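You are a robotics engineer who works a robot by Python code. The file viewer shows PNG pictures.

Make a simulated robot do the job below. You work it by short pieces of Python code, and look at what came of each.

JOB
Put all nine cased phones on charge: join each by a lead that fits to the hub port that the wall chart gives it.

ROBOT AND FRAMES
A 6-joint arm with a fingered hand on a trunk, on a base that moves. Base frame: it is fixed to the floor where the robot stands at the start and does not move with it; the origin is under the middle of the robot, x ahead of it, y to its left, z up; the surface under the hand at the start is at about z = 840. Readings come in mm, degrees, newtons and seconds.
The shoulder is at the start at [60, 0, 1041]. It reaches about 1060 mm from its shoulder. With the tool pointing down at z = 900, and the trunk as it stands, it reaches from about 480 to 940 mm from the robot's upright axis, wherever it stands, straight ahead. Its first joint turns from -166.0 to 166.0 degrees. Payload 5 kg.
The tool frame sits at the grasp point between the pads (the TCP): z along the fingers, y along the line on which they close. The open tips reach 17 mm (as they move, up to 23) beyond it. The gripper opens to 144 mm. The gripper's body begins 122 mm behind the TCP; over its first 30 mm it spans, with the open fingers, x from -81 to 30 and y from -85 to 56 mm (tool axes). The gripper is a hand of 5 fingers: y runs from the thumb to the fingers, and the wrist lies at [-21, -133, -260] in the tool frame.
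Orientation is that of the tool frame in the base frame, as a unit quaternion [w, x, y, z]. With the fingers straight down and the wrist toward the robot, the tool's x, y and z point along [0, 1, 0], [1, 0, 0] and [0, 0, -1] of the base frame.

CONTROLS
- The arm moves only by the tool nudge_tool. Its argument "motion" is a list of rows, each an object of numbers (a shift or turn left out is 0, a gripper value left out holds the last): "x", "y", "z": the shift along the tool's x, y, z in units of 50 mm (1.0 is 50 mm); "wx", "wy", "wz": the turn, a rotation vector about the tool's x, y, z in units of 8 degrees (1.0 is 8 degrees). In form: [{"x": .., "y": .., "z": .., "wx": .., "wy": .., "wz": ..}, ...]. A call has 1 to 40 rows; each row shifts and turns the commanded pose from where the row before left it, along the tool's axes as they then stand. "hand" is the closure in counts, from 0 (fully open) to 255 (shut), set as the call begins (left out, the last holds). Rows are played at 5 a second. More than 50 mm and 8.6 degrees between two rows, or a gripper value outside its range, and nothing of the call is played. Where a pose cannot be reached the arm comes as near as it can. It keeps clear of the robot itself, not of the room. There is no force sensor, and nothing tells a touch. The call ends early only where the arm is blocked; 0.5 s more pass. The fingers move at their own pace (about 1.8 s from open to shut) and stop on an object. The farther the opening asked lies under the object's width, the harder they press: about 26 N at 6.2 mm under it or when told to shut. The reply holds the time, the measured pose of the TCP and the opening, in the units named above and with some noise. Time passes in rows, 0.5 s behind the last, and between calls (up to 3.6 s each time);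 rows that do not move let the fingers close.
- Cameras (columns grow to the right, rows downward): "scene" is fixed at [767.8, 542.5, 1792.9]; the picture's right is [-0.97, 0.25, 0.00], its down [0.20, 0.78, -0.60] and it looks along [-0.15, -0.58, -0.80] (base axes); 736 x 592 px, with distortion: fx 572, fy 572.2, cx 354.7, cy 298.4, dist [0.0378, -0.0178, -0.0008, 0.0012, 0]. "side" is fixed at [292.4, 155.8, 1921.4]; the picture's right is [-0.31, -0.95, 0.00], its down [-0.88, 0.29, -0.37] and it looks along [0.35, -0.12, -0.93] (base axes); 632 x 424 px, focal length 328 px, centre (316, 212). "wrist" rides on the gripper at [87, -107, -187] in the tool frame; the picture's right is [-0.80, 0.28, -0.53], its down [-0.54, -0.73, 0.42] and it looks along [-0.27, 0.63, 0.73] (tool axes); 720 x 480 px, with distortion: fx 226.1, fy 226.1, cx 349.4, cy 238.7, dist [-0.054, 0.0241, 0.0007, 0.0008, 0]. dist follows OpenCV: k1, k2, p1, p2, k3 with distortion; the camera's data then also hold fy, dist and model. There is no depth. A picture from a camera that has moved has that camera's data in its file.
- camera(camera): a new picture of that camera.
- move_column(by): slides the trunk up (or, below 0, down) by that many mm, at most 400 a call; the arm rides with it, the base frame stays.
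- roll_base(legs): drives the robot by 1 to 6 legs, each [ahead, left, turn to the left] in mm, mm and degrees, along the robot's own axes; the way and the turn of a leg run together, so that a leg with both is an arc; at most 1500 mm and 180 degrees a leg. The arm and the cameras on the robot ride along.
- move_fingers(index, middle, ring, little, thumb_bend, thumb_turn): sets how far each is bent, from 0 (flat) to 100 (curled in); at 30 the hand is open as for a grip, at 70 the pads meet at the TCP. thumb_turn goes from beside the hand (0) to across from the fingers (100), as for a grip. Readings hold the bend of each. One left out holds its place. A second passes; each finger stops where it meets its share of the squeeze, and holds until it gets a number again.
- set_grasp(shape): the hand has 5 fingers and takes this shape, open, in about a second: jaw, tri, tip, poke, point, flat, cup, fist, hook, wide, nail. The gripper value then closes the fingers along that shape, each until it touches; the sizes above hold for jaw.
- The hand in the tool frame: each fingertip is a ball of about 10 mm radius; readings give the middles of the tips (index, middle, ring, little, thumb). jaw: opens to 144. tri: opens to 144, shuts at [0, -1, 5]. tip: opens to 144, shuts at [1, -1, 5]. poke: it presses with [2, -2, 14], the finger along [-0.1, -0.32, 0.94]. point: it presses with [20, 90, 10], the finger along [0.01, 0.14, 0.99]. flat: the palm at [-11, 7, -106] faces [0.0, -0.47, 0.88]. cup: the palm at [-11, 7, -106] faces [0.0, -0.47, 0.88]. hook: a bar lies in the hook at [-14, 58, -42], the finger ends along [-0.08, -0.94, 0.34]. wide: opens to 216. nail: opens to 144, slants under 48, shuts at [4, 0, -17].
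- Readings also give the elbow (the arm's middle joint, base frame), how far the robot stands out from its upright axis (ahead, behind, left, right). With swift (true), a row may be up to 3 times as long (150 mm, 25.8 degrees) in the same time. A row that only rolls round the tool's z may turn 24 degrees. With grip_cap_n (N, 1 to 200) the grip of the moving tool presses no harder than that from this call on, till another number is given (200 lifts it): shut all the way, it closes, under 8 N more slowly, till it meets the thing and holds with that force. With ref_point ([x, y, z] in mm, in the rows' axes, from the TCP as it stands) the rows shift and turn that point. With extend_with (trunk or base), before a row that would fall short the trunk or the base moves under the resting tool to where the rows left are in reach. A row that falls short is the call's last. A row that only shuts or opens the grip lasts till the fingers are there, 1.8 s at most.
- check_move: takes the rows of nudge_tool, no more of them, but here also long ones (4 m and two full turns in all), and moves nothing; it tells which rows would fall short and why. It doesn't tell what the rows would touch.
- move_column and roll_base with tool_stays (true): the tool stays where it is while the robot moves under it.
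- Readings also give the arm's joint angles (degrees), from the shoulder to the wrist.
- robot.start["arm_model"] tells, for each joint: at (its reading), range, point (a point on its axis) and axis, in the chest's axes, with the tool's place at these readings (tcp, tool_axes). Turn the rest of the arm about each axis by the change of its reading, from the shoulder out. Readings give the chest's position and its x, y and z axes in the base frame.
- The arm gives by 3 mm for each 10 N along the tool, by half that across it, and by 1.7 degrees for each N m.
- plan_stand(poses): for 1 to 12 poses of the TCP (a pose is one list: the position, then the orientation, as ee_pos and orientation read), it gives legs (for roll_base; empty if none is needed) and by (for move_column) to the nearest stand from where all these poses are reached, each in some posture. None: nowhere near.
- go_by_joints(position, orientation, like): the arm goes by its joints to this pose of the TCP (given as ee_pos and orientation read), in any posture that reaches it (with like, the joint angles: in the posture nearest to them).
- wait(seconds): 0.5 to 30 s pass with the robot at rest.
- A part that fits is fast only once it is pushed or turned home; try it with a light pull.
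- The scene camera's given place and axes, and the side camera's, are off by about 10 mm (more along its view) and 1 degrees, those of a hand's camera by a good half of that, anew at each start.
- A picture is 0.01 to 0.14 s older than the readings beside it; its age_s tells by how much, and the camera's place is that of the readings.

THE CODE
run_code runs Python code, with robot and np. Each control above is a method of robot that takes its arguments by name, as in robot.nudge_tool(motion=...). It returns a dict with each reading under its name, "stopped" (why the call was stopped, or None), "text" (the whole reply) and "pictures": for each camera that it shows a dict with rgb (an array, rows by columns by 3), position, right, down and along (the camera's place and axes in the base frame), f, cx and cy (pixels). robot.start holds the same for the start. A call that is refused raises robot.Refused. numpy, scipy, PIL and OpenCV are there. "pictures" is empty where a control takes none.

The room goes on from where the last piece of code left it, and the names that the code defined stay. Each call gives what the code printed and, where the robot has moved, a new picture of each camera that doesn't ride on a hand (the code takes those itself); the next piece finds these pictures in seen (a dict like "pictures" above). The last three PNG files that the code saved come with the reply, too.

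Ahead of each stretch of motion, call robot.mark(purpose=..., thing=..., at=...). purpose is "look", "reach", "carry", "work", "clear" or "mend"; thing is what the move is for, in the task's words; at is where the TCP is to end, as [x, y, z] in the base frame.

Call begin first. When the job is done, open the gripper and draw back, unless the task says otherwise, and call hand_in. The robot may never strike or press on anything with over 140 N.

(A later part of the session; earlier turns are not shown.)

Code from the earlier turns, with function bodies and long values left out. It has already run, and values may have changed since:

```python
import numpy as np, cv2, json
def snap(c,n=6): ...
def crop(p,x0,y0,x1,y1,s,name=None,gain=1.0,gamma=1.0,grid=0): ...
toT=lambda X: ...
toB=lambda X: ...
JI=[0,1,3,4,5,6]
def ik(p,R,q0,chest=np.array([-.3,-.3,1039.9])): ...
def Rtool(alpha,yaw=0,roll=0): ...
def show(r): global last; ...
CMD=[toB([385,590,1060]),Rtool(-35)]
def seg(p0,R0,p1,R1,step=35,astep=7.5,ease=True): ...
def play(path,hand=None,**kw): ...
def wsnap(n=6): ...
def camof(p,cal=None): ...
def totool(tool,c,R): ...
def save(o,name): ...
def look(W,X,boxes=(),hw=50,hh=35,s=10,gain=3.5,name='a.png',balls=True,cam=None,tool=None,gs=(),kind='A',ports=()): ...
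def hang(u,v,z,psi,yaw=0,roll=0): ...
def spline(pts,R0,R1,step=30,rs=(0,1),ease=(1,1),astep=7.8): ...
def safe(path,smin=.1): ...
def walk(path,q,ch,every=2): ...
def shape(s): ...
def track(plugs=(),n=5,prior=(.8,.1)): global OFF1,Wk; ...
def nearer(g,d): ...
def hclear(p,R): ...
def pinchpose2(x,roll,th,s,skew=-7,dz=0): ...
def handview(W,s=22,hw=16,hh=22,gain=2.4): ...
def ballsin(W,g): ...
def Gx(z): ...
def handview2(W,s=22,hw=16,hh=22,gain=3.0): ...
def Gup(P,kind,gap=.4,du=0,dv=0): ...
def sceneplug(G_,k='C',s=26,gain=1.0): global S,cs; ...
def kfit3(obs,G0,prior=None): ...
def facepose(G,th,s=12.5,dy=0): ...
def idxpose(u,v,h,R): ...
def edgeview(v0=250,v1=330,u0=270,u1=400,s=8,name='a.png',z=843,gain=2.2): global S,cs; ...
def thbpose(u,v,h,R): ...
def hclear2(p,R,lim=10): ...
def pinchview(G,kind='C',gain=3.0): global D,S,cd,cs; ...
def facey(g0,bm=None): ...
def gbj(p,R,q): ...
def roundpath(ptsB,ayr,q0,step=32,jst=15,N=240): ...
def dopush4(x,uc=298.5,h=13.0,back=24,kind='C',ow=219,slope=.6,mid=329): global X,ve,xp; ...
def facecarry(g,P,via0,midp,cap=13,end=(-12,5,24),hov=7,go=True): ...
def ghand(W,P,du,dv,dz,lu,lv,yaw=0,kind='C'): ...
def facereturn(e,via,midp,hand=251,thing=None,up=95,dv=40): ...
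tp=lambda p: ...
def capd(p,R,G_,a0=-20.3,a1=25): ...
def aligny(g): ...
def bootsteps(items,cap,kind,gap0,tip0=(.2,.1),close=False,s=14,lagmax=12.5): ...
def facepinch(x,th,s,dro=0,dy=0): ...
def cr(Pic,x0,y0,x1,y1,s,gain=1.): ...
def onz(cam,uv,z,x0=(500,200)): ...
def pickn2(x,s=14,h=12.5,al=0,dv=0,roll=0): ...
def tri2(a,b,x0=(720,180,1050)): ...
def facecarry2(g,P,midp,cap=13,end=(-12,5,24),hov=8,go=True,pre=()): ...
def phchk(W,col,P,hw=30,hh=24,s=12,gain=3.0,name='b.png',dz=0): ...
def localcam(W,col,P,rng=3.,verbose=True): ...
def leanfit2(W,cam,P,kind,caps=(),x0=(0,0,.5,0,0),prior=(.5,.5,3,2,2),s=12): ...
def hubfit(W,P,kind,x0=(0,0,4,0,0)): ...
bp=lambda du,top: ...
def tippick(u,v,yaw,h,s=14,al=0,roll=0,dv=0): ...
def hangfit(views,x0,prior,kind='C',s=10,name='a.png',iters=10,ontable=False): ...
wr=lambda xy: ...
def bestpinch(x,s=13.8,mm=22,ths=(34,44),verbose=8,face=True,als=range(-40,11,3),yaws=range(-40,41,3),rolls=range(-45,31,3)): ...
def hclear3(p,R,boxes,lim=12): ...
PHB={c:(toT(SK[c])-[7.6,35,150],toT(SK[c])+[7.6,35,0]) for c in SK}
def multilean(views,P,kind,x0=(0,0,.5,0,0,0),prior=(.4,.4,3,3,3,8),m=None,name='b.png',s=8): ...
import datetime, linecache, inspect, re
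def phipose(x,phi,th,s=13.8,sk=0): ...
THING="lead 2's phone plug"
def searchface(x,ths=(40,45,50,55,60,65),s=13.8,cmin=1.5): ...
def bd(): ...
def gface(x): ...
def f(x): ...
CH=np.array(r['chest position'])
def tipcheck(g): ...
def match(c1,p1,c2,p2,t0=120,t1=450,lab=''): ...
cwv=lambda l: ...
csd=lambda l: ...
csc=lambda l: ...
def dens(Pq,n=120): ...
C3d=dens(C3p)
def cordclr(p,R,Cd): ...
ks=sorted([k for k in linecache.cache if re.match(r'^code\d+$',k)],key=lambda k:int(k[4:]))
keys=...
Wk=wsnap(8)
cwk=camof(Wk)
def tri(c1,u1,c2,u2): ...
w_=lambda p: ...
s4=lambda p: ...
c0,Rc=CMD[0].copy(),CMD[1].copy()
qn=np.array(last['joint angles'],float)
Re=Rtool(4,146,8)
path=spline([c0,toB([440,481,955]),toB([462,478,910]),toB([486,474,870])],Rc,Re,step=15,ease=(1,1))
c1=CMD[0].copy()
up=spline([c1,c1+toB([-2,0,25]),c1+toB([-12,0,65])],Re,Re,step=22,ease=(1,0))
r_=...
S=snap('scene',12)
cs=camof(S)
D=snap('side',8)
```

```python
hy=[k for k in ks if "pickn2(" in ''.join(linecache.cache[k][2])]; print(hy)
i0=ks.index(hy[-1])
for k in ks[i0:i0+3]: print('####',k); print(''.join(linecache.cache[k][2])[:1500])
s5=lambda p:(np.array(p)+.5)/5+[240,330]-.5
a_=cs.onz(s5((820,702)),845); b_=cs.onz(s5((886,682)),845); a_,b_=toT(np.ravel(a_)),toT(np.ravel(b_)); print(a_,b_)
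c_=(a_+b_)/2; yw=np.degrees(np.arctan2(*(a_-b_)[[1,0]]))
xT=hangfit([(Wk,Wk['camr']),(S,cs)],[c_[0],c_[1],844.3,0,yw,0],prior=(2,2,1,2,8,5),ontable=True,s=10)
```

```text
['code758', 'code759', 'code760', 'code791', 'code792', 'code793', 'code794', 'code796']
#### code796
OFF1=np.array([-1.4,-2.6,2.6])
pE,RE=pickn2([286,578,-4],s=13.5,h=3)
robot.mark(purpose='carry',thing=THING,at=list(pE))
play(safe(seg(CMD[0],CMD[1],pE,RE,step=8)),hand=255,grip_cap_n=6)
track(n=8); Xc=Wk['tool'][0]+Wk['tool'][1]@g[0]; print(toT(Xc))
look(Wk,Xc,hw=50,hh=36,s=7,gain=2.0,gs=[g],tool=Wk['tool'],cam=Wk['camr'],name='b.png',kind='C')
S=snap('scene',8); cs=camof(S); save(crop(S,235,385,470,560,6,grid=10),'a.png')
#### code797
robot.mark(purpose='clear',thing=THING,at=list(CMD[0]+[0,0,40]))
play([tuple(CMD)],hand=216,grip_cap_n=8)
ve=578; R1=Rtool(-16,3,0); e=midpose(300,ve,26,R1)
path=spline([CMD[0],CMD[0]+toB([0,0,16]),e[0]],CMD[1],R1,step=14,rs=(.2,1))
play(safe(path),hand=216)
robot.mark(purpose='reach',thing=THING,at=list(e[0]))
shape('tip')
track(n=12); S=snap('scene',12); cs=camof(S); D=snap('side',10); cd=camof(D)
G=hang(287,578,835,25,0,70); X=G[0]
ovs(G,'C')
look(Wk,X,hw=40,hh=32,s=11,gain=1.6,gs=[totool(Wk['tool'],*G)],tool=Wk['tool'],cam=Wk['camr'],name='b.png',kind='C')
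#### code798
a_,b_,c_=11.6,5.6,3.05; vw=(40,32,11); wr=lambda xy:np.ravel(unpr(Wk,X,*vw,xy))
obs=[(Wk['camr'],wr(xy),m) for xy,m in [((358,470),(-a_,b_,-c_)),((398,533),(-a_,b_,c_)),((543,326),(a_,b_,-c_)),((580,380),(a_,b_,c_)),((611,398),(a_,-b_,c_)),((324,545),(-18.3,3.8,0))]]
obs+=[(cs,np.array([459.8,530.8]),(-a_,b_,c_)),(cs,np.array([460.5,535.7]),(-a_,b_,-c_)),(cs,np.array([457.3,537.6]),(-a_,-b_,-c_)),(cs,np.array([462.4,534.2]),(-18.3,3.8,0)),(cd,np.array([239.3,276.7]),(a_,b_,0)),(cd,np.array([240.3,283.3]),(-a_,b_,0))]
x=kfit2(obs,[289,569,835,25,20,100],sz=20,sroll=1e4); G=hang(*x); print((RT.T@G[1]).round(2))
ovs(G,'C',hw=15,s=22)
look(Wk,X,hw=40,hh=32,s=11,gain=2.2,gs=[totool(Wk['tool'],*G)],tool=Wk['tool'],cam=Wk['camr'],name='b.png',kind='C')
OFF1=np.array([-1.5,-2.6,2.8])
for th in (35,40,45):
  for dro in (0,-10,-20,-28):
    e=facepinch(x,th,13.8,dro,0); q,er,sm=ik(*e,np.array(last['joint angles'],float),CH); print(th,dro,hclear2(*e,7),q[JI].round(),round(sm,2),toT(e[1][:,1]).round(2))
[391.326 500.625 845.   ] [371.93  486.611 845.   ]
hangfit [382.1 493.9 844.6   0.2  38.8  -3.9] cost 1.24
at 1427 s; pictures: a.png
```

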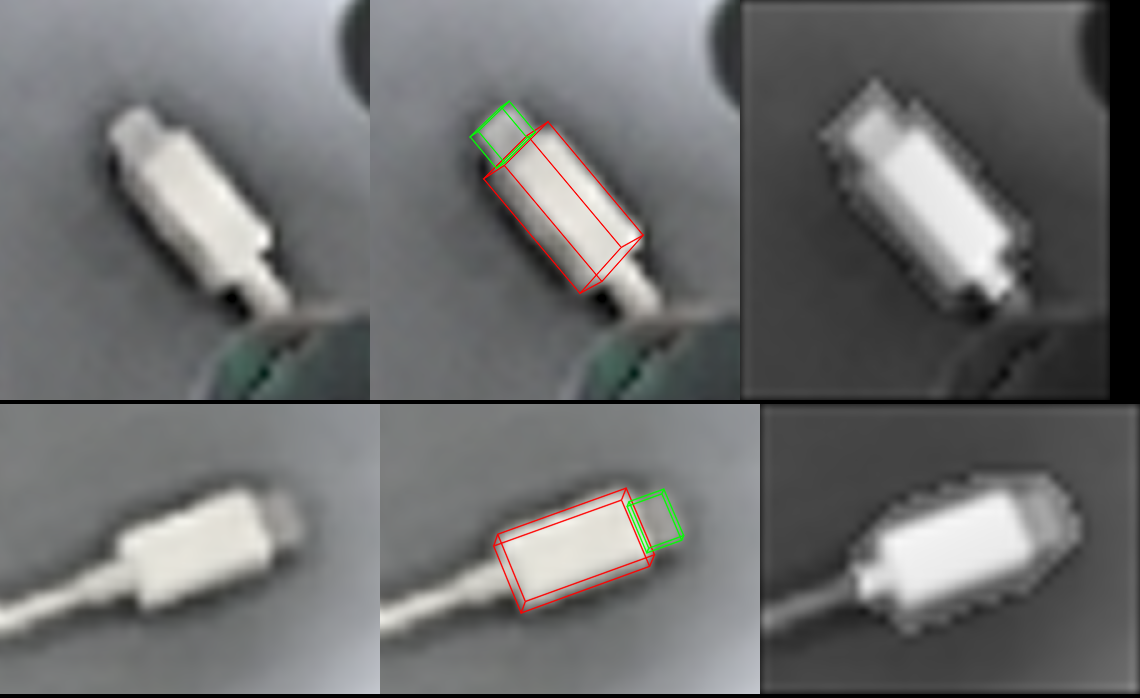

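```python
robot.mark(purpose='mend',thing="lead 2's phone plug",at=list(toB([382,494,835]))); shape('nail')
OFF1=np.array([-.6,-3.9,1.6]); xp=np.array([xT[0],xT[1],xT[4]]); e=pickn2(xp,s=14,h=23,roll=-2,dv=.7); c0=CMD[0].copy()
path=spline([c0,e[0]+toB([10,-16,55]),e[0]+toB([0,0,16]),e[0]],CMD[1],e[1],step=18,rs=(0,.8),ease=(1,1)); walk(path,last['joint angles'],CH,0); safe(path)
play(path+[path[-1]],hand=224,grip_cap_n=26)
track(n=10); ft=np.array(Wk['read']['fingertips']); print('balls',toT(Wk['tool'][0]+Wk['tool'][1]@ft[0]),toT(Wk['tool'][0]+Wk['tool'][1]@ft[4]))
xT2=hangfit([(Wk,Wk['camr'])],xT,prior=(1.5,1.5,1,1,4,3),ontable=True,s=10); G=hang(*xT2)
look(Wk,G[0]+[0,0,6],hw=36,hh=28,s=10,gain=2.6,gs=[totool(Wk['tool'],*G)],tool=Wk['tool'],cam=Wk['camr'],name='b.png',kind='C')
```

```text
t 1428.3 T [415.264 446.203 965.5  ] alpha -0.1 y [-0.867  0.499  0.   ] w 137.2 stop None q [15.9, 24.6, 0.0, 107.7, -125.9, -91.4, 60.7] chest [116.4, 180.3, 1168.6]
  min {'slab': -9, 'leg': 76, 'slip': 815, 'hub': 162, 'ph': 183, 'wall': 255, 'ph2': 222, 'cords': 57, 'base': 554, 'floor': 855}
   rows 10 jstep 5 smin 0.38 [  11.   25.  108. -126.  -89.   54.] [  15.   33.  117. -119.  -60.   61.] cam z 1036
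t 1431.2 T [386.334 497.756 846.4  ] alpha 1.1 y [-0.632  0.775 -0.03 ] w 17.3 stop None q [11.7, 32.3, 0.0, 117.6, -119.5, -60.7, 53.6] chest [116.4, 180.5, 1168.6]
   n 11 cmd [386.691 501.77  845.393] meas-cmd [-0.357 -4.014  1.007] rot [0.228 0.159 0.384] tips [3.7, 17.3, -16.5] [3.2, -19.8, -19.2]
resect n 8 0 cost 4/22 d [ 0.014 -0.038 -0.102  0.038  0.017  0.013] tool [385.866 497.383 847.641] -cmd [-0.825 -4.387  2.248] rot [0.114 0.012 0.412]
balls [371.705 508.851 863.554] [395.481 480.509 867.485]
hangfit [381.6 494.7 844.6   0.2  39.   -4. ] cost 0.70
at 1431 s; pictures: scene, side, a.png, b.png
```

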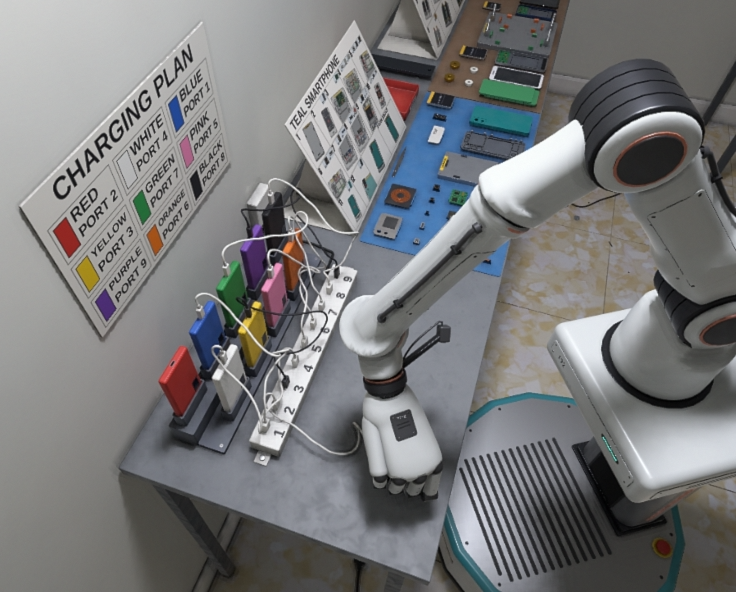

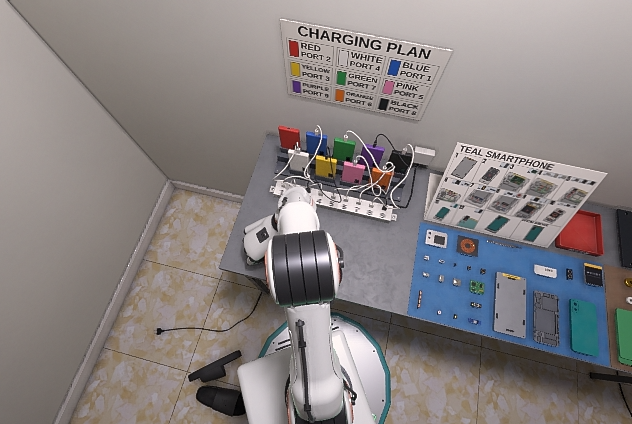

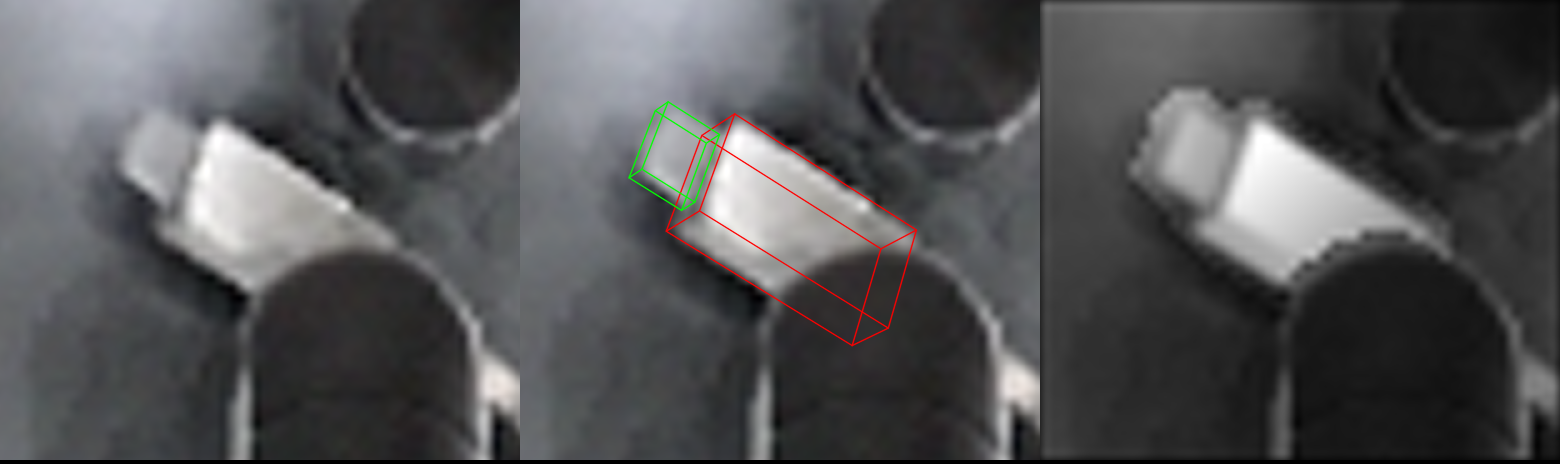

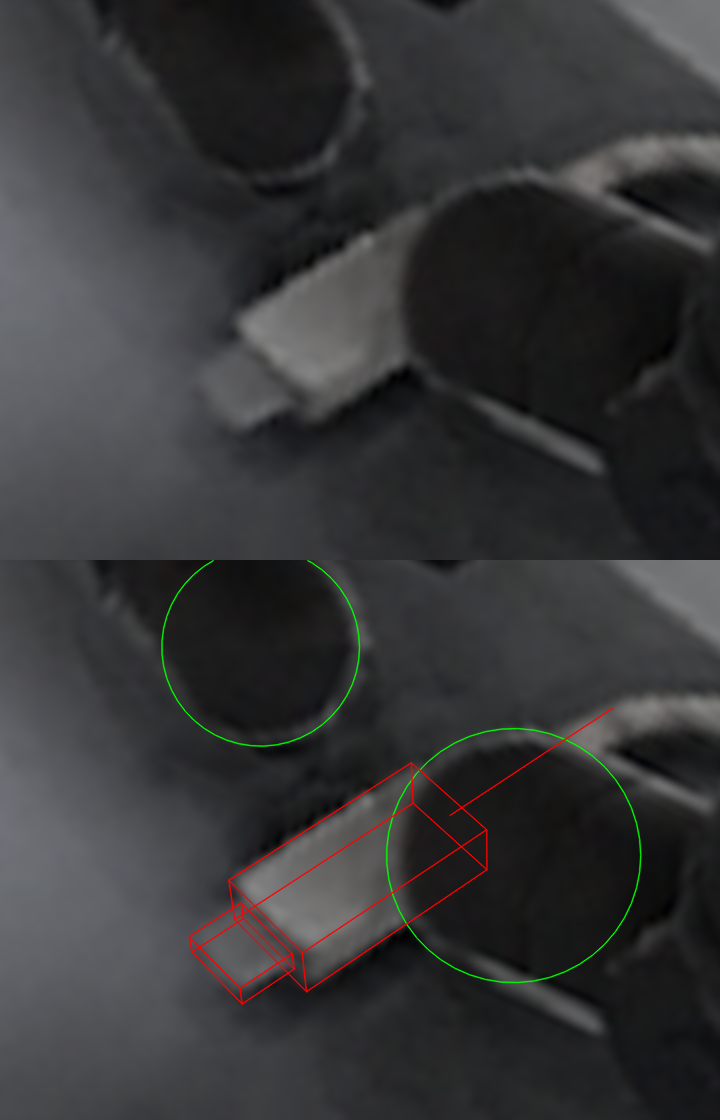

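```python
xp=np.array([xT2[0],xT2[1],xT2[4]]); e=pickn2(xp,s=14,h=11.0,roll=-2,dv=.7)
robot.mark(purpose='mend',thing=THING,at=list(e[0]))
play([(e[0]+[0,0,4.5],e[1]),e]); play([e]*2,hand=255,grip_cap_n=6)
track(n=6); ft=np.array(Wk['read']['fingertips']); print('balls',toT(Wk['tool'][0]+Wk['tool'][1]@ft[0]),toT(Wk['tool'][0]+Wk['tool'][1]@ft[4]),bd())
g=totool(Wk['tool'],*G)
i1=look(Wk,G[0]+[0,0,4],hw=36,hh=28,s=10,gain=2.8,gs=[g],tool=Wk['tool'],cam=Wk['camr'],name=None,kind='C')
play([(e[0]+[0,0,4],e[1]),(e[0]+toB([-2,0,11]),e[1])],hand=255,grip_cap_n=6)
track(n=8); print(bd())
i2=look(Wk,G[0]+[0,0,14],hw=36,hh=28,s=10,gain=2.8,gs=[g],tool=Wk['tool'],cam=Wk['camr'],name=None,kind='C')
save(np.hstack([i1,i2]),'a.png')
```

```text
t 1432.0 T [385.327 499.129 834.6  ] alpha 1.1 y [-0.632  0.775 -0.03 ] w 16.6 stop None q [11.5, 33.9, 0.0, 117.3, -119.1, -59.5, 52.1] chest [116.4, 180.5, 1168.6]
   n 2 cmd [386.363 503.035 832.744] meas-cmd [-1.035 -3.906  1.856] rot [0.227 0.159 0.233] tips [4.1, 18.8, -15.2] [3.2, -19.8, -19.2]
t 1433.5 T [385.465 499.1   834.9  ] alpha 1.1 y [-0.632  0.775 -0.03 ] w 6.3 stop None q [11.5, 33.9, 0.0, 117.3, -119.0, -59.4, 52.0] chest [116.4, 180.5, 1168.6]
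   n 2 cmd [386.363 503.035 832.744] meas-cmd [-0.897 -3.935  2.156] rot [0.227 0.159 0.233] tips [5.2, 13.3, -15.7] [2.6, -15.0, -17.8]
resect n 9 0 cost 5/24 d [-0.079 -0.048 -0.042  0.007 -0.027  0.012] tool [385.994 497.534 835.849] -cmd [-0.369 -5.501  3.105] rot [ 0.202 -0.001  0.282]
balls [373.211 504.908 851.102] [393.071 484.696 854.117] 28.5
t 1434.4 T [383.416 499.323 845.2  ] alpha 1.3 y [-0.632  0.775 -0.032] w 5.9 stop None q [11.4, 32.3, 0.0, 118.0, -119.3, -60.1, 53.1] chest [116.4, 180.5, 1168.6]
   n 2 cmd [384.363 503.035 843.744] meas-cmd [-0.947 -3.712  1.456] rot [ 0.202 -0.001  0.235] tips [5.2, 13.3, -15.7] [2.6, -15.0, -17.8]
resect n 11 0 cost 12/28 d [-0.23   0.309 -0.276 -0.074 -0.091  0.005] tool [383.461 497.497 845.211] -cmd [-0.902 -5.538  1.466] rot [0.123 0.001 0.21 ]
28.5
at 1434 s; pictures: scene, side, a.png
```

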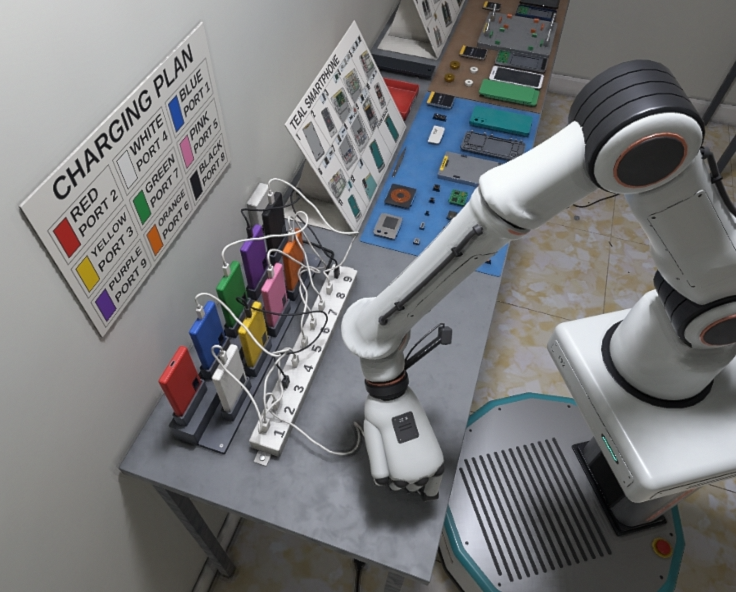

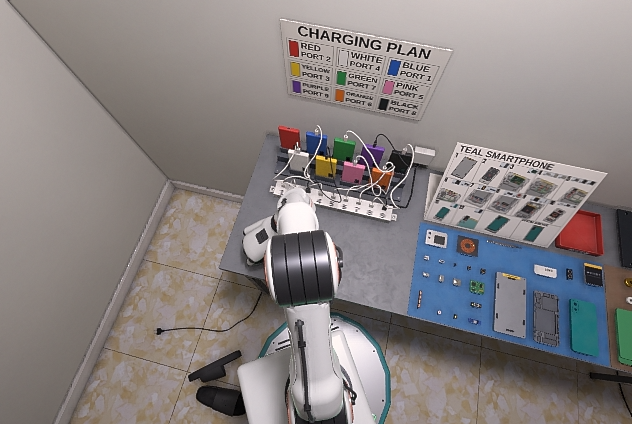

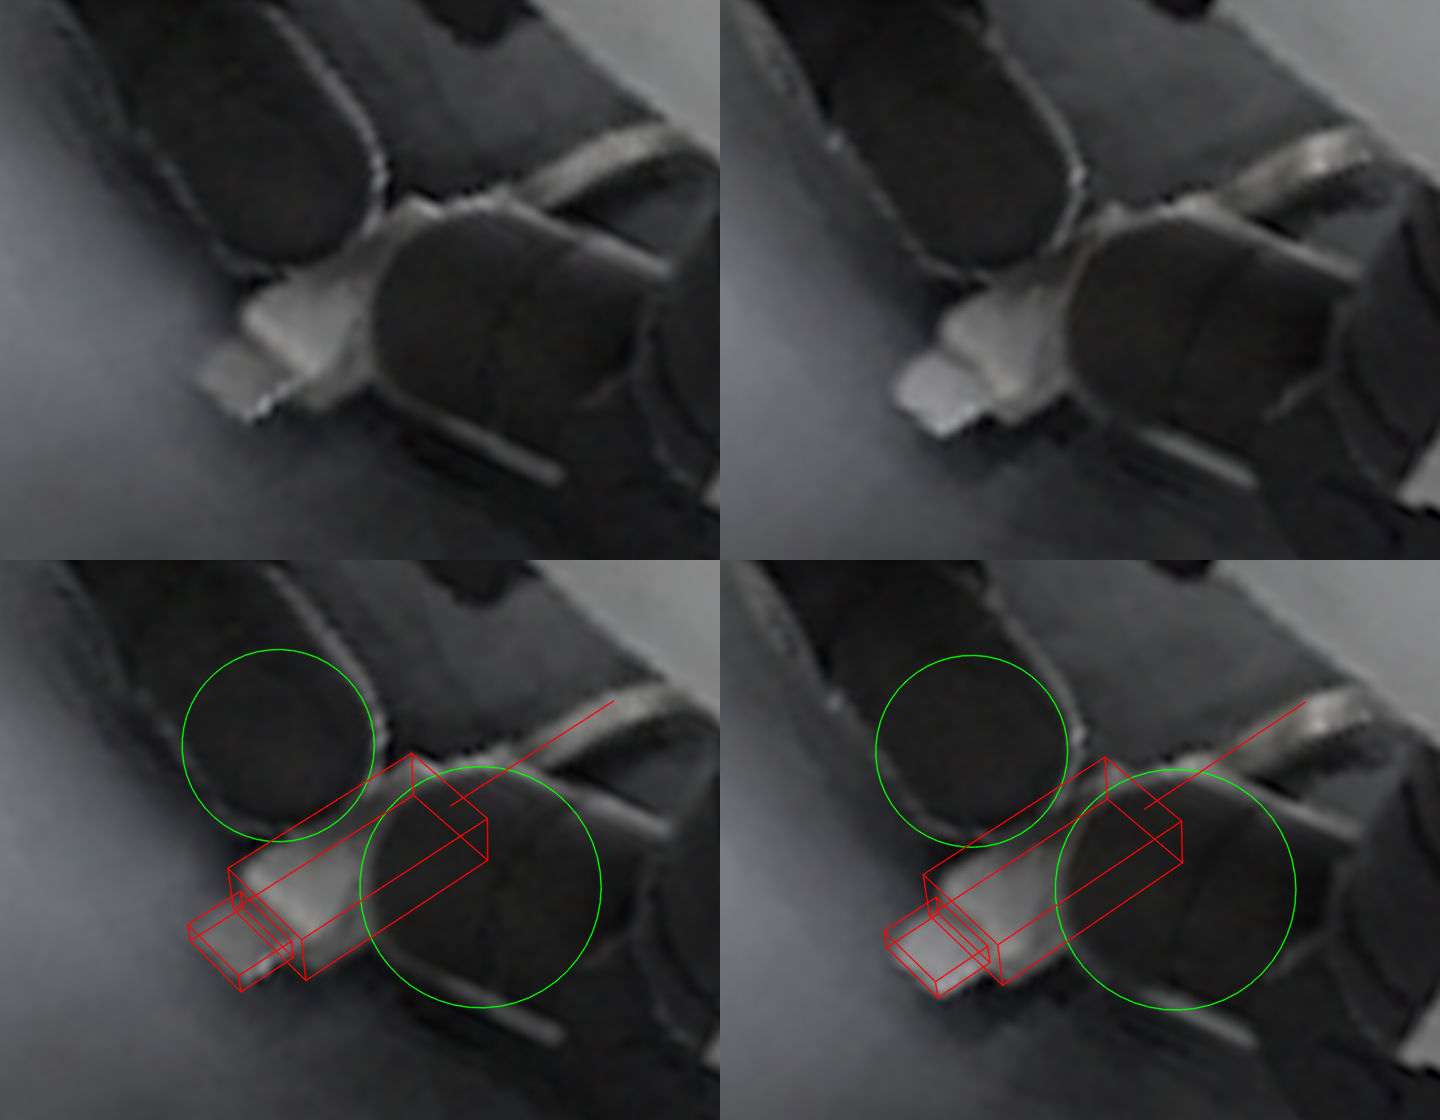

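```python
OFF1=np.array([-.9,-4.6,2.0]); pM,RM=pickn2([296,500,6],s=14,h=19); c0=CMD[0].copy()
path=spline([c0,c0+toB([-22,-2,2]),pM+toB([25,-1,2]),pM],CMD[1],RM,step=9,ease=(1,1),rs=(0,.9))
walk(path,last['joint angles'],CH,0); safe(path)
robot.mark(purpose='mend',thing=THING,at=list(pM))
play(path,hand=255,grip_cap_n=6); print(bd())
track(n=8); Xc=Wk['tool'][0]+Wk['tool'][1]@g[0]; print(toT(Xc))
look(Wk,Xc,hw=50,hh=36,s=8,gain=2.2,gs=[g],tool=Wk['tool'],cam=Wk['camr'],name='b.png',kind='C')
S=snap('scene',8); cs=camof(S); save(crop(S,240,370,490,540,6,grid=10),'a.png')
```

```text
min {'slab': -13, 'leg': 75, 'slip': 778, 'hub': 169, 'ph': 189, 'wall': 319, 'ph2': 230, 'cords': 61, 'base': 535, 'floor': 852}
   rows 12 jstep 5 smin 0.24 [   9.   21.  119. -118.  -59.   38.] [ 11.  32. 143. -84. -41.  53.] cam z 1028
t 1437.1 T [302.388 500.872 842.1  ] alpha 0.3 y [-0.112  0.994  0.003] w 6.0 stop None q [9.7, 20.6, 0.0, 143.4, -84.2, -41.3, 37.2] chest [117.0, 179.4, 1169.0]
   n 12 cmd [302.417 505.683 841.   ] meas-cmd [-0.029 -4.81   1.1  ] rot [ 0.222 -0.286  0.427] tips [5.2, 13.3, -15.7] [2.6, -15.0, -17.8]
28.5
resect n 19 0 cost 5/44 d [-0.016  0.089 -0.318 -0.038 -0.021  0.057] tool [300.018 500.672 843.882] -cmd [-2.399 -5.011  2.882] rot [ 0.163 -0.28   0.497]
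[294.744 500.342 852.658]
at 1437 s; pictures: scene, side, b.png, a.png
```

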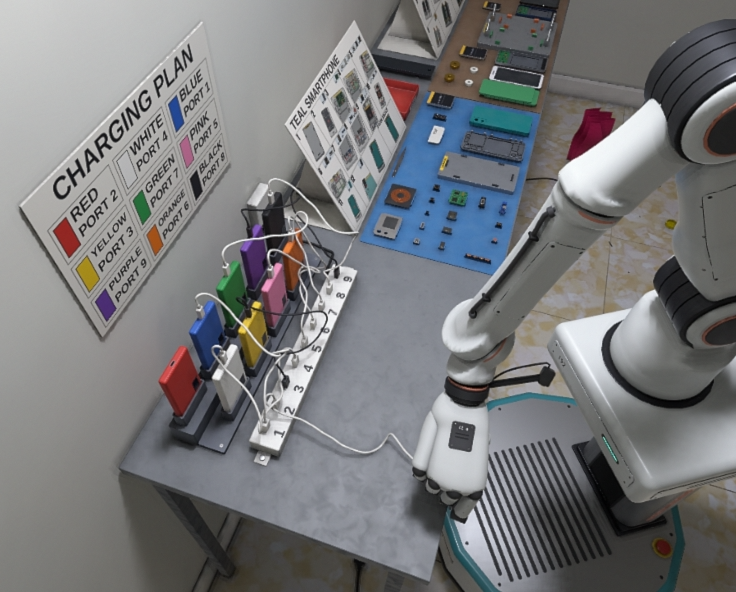

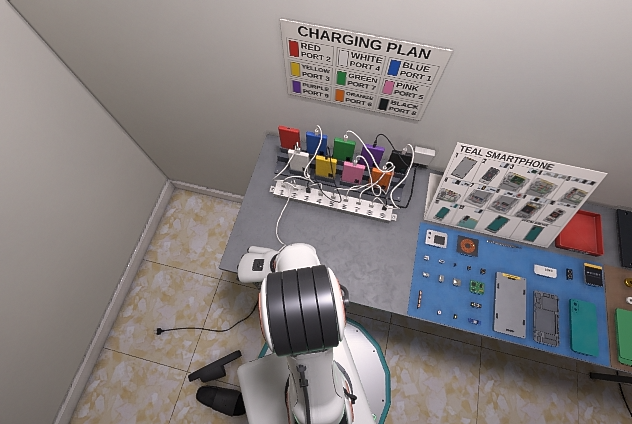

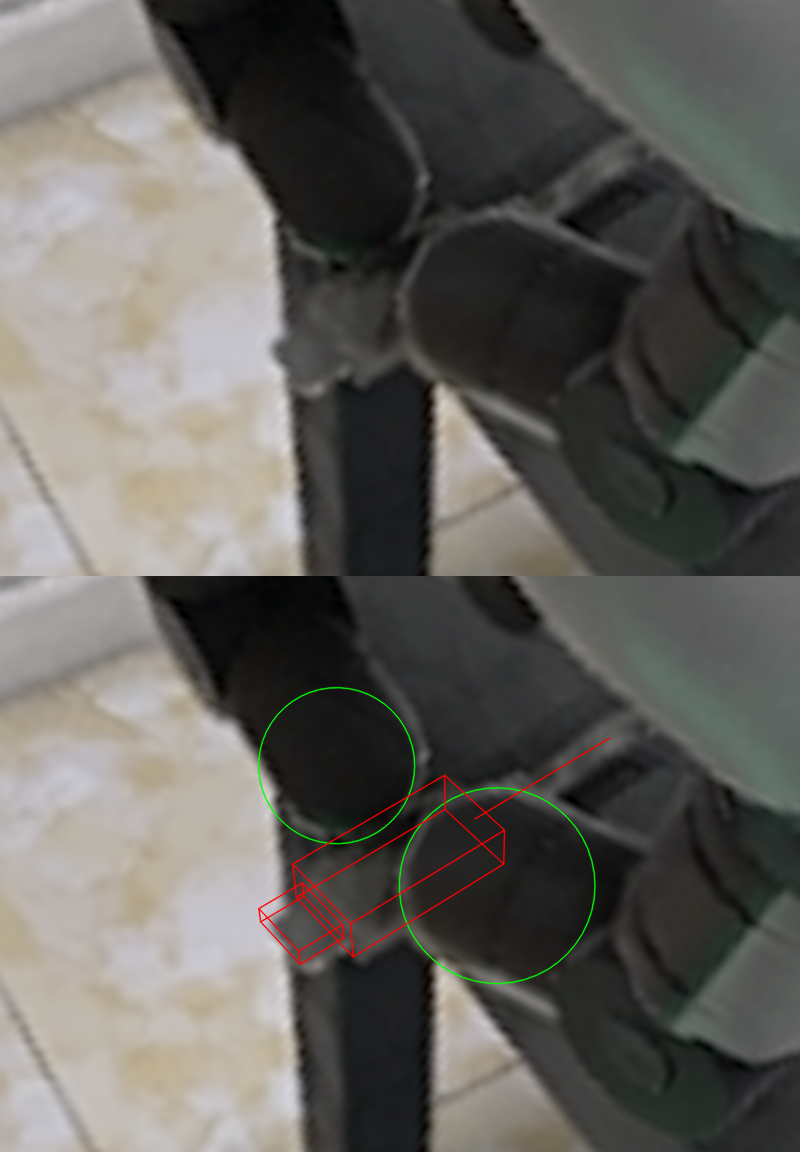

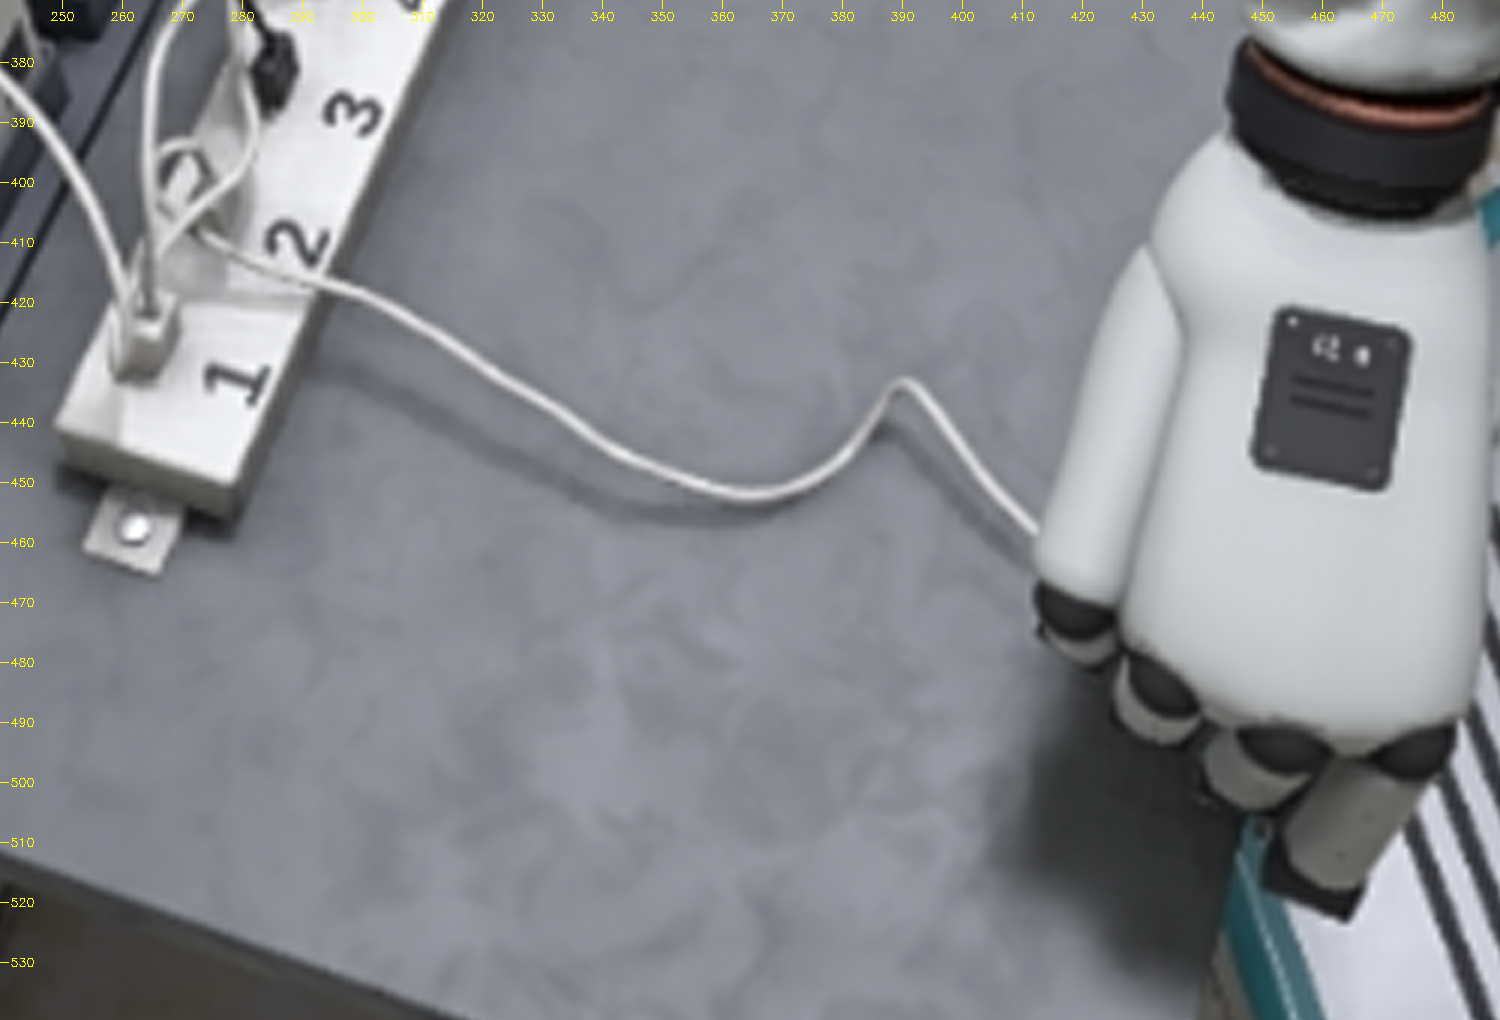

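```python
OFF1=np.array([-1.8,-4.6,2.6]); ims=[]
robot.mark(purpose='mend',thing=THING,at=list(pickn2([258,506,0],s=14,h=20,al=-15)[0]))
for u_,al in ((276,-9),(260,-15)):
    e=pickn2([u_,504,2],s=14,h=20,al=al)
    play(safe(seg(CMD[0],CMD[1],e[0],e[1],step=6)),hand=255,grip_cap_n=7)
    S=snap('scene',6); cs=camof(S); ims.append(crop(S,245,385,500,535,3.8)); print(u_,bd())
track(n=8); Xc=Wk['tool'][0]+Wk['tool'][1]@g[0]; print(toT(Xc))
look(Wk,Xc,hw=50,hh=36,s=7,gain=2.0,gs=[g],tool=Wk['tool'],cam=Wk['camr'],name='b.png',kind='C')
save(np.hstack(ims),'a.png')
```

```text
rows 5 jstep 4 smin 0.24 [  9.  21. 141. -89. -44.  40.] [  9.  23. 143. -84. -41.  52.] cam z 1030
t 1438.6 T [279.41 506.02 841.2 ] alpha -8.9 y [-0.046  0.999  0.004] w 5.3 stop None q [9.7, 22.7, 0.0, 141.5, -89.7, -44.7, 51.7] chest [117.1, 179.4, 1169.0]
   n 5 cmd [280.677 509.201 841.046] meas-cmd [-1.267 -3.18   0.154] rot [ 0.226 -0.134  0.623] tips [4.9, 12.4, -15.5] [2.6, -15.0, -17.8]
276 27.6
   rows 4 jstep 3 smin 0.27 [  9.  24. 140. -93. -48.  54.] [  9.  25. 141. -90. -45.  60.] cam z 1040
t 1439.8 T [262.801 504.45  843.7  ] alpha -15.0 y [-0.037  0.999  0.001] w 5.3 stop None q [10.2, 24.6, 0.0, 139.9, -93.9, -48.4, 60.3] chest [117.2, 179.4, 1169.0]
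   n 4 cmd [262.859 509.137 841.048] meas-cmd [-0.058 -4.687  2.652] rot [0.036 0.028 0.12 ] tips [4.9, 12.4, -15.5] [2.6, -15.0, -17.8]
260 27.6
resect n 18 0 cost 12/42 d [-0.148  0.052 -0.263 -0.022 -0.047  0.039] tool [261.846 503.776 842.706] -cmd [-1.013 -5.361  1.658] rot [-0.069  0.079  0.139]
[259.075 503.974 852.566]
at 1440 s; pictures: scene, side, b.png, a.png
```

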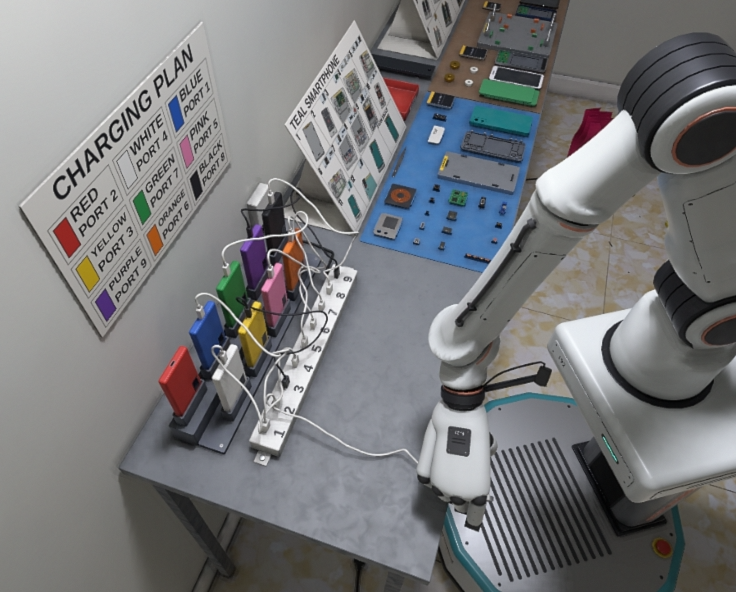

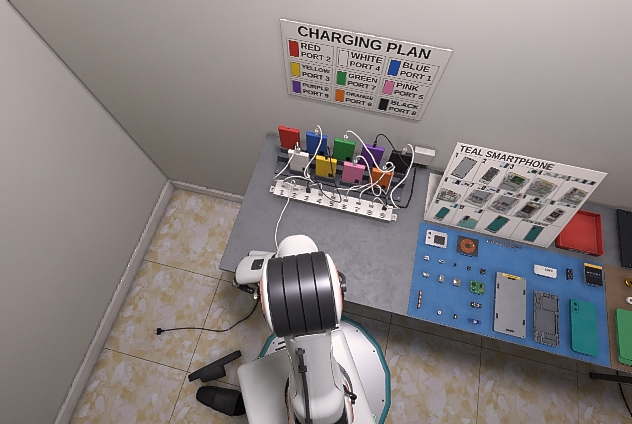

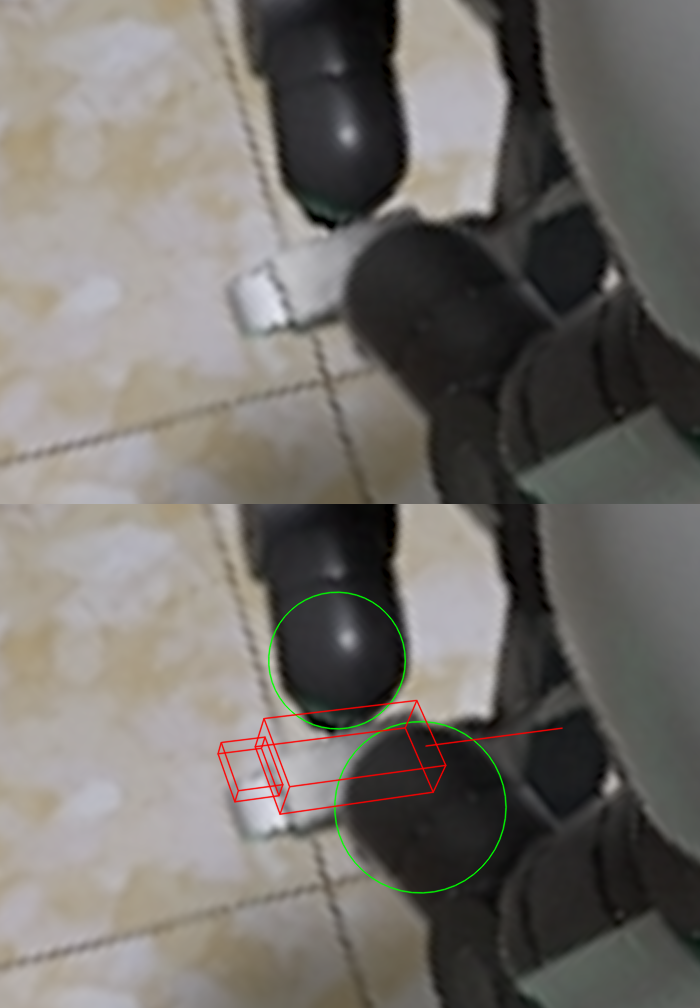

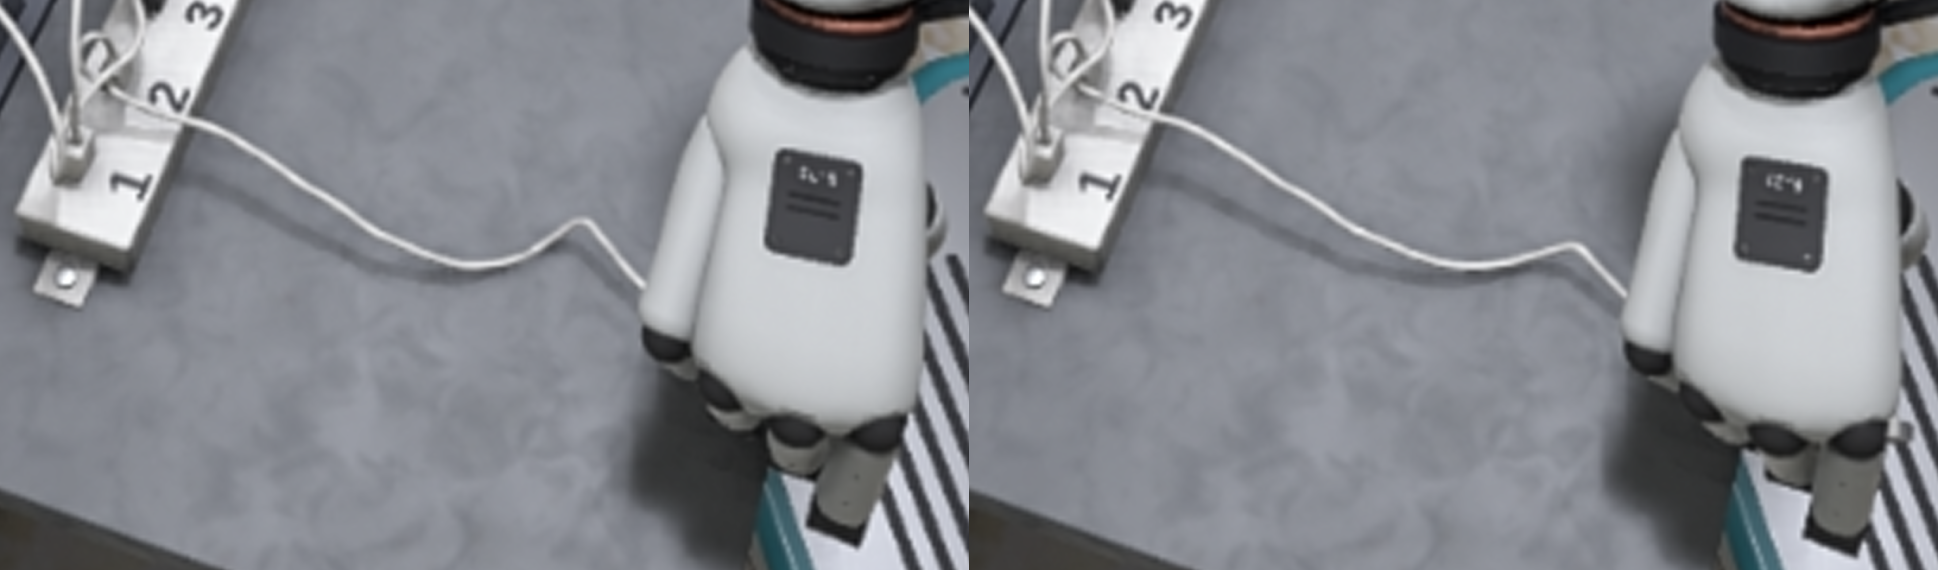

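```python
ims=[]
e=pickn2([246,504,0],s=14,h=20,al=-19)
play(safe(seg(CMD[0],CMD[1],e[0],e[1],step=5)+[e]),hand=255,grip_cap_n=7)
S=snap('scene',6); cs=camof(S); ims.append(crop(S,245,385,500,535,3.8)); print(bd())
e=pickn2([279,506,-8],s=14,h=10,al=-6); robot.mark(purpose='mend',thing=THING,at=list(e[0]))
play(safe(seg(CMD[0],CMD[1],e[0],e[1],step=8)),hand=255,grip_cap_n=7)
S=snap('scene',6); cs=camof(S); ims.append(crop(S,245,385,500,535,3.8)); print(bd())
track(n=8); Xc=Wk['tool'][0]+Wk['tool'][1]@g[0]; print(toT(Xc))
look(Wk,Xc,hw=50,hh=36,s=8,gain=2.2,gs=[g],tool=Wk['tool'],cam=Wk['camr'],name='b.png',kind='C')
save(np.hstack(ims),'a.png')
```

```text
rows 6 jstep 1 smin 0.30 [  9.  25. 140. -93. -50.  61.] [ 10.  26. 140. -92. -48.  64.] cam z 1045
t 1441.0 T [246.321 506.178 844.6  ] alpha -18.8 y [-0.006  1.     0.005] w 4.7 stop None q [10.4, 25.5, 0.0, 140.3, -93.3, -50.5, 63.5] chest [117.2, 179.4, 1169.0]
   n 6 cmd [246.883 509.861 842.096] meas-cmd [-0.562 -3.683  2.504] rot [ 0.276 -0.21   0.345] tips [4.8, 13.0, -16.0] [2.9, -14.9, -17.0]
28.0
   rows 7 jstep 5 smin 0.22 [  7.  22. 141. -91. -49.  39.] [  9.  26. 146. -70. -39.  62.] cam z 1027
Traceback (most recent call last):
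  File "code872", line 6, in <module>
    play(safe(seg(CMD[0],CMD[1],e[0],e[1],step=8)),hand=255,grip_cap_n=7)
         ~~~~^^^^^^^^^^^^^^^^^^^^^^^^^^^^^^^^^^^^^
  File "code235", line 10, in safe
    assert (Q[:,JI]>lim[JI,0]+2).all() and (Q[:,JI]<lim[JI,1]-2).all(),'limit'
           ^^^^^^^^^^^^^^^^^^^^^^^^^^^^^^^^^^^^^^^^^^^^^^^^^^^^^^^^^^^
AssertionError: limit
at 1441 s; pictures: scene, side
```

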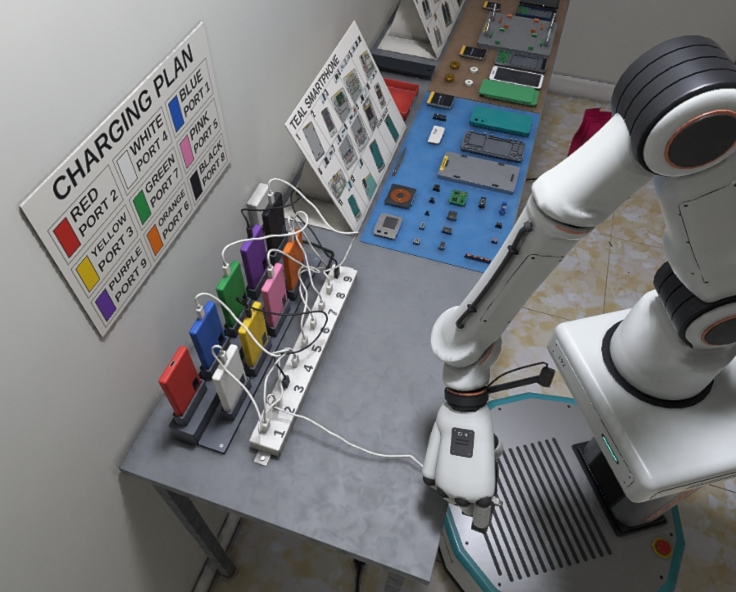

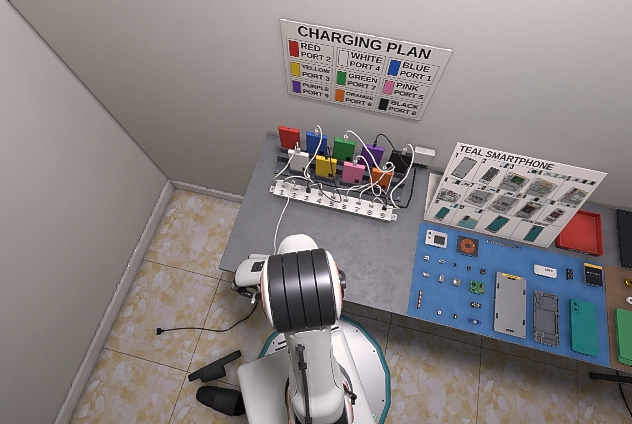

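```python
e=pickn2([276,507,-4],s=14,h=11,al=-12); robot.mark(purpose='mend',thing=THING,at=list(e[0]))
play(safe(seg(CMD[0],CMD[1],e[0],e[1],step=8)),hand=255,grip_cap_n=7)
S=snap('scene',6); cs=camof(S); ims.append(crop(S,245,385,500,535,3.8)); print(bd())
track(n=8); Xc=Wk['tool'][0]+Wk['tool'][1]@g[0]; print(toT(Xc))
look(Wk,Xc,hw=50,hh=36,s=8,gain=2.2,gs=[g],tool=Wk['tool'],cam=Wk['camr'],name='b.png',kind='C')
save(np.hstack(ims),'a.png')
```

```text
rows 6 jstep 2 smin 0.26 [  9.  25. 140. -92. -49.  53.] [ 10.  26. 141. -84. -44.  63.] cam z 1034
t 1442.6 T [277.213 507.577 834.   ] alpha -12.1 y [ 0.064  0.998 -0.   ] w 4.6 stop None q [10.2, 24.6, 0.0, 141.5, -85.2, -44.4, 53.3] chest [117.2, 179.4, 1169.0]
   n 6 cmd [279.03  512.721 832.965] meas-cmd [-1.818 -5.145  1.035] rot [0.001 0.092 0.311] tips [5.3, 11.7, -15.9] [4.3, -15.1, -16.8]
26.8
resect n 20 0 cost 12/46 d [-0.069  0.021 -0.272 -0.005 -0.023  0.022] tool [277.991 506.773 835.78 ] -cmd [-1.039 -5.949  2.815] rot [ 0.    -0.008  0.339]
[274.728 507.271 845.477]
at 1444 s; pictures: scene, side, b.png, a.png
```

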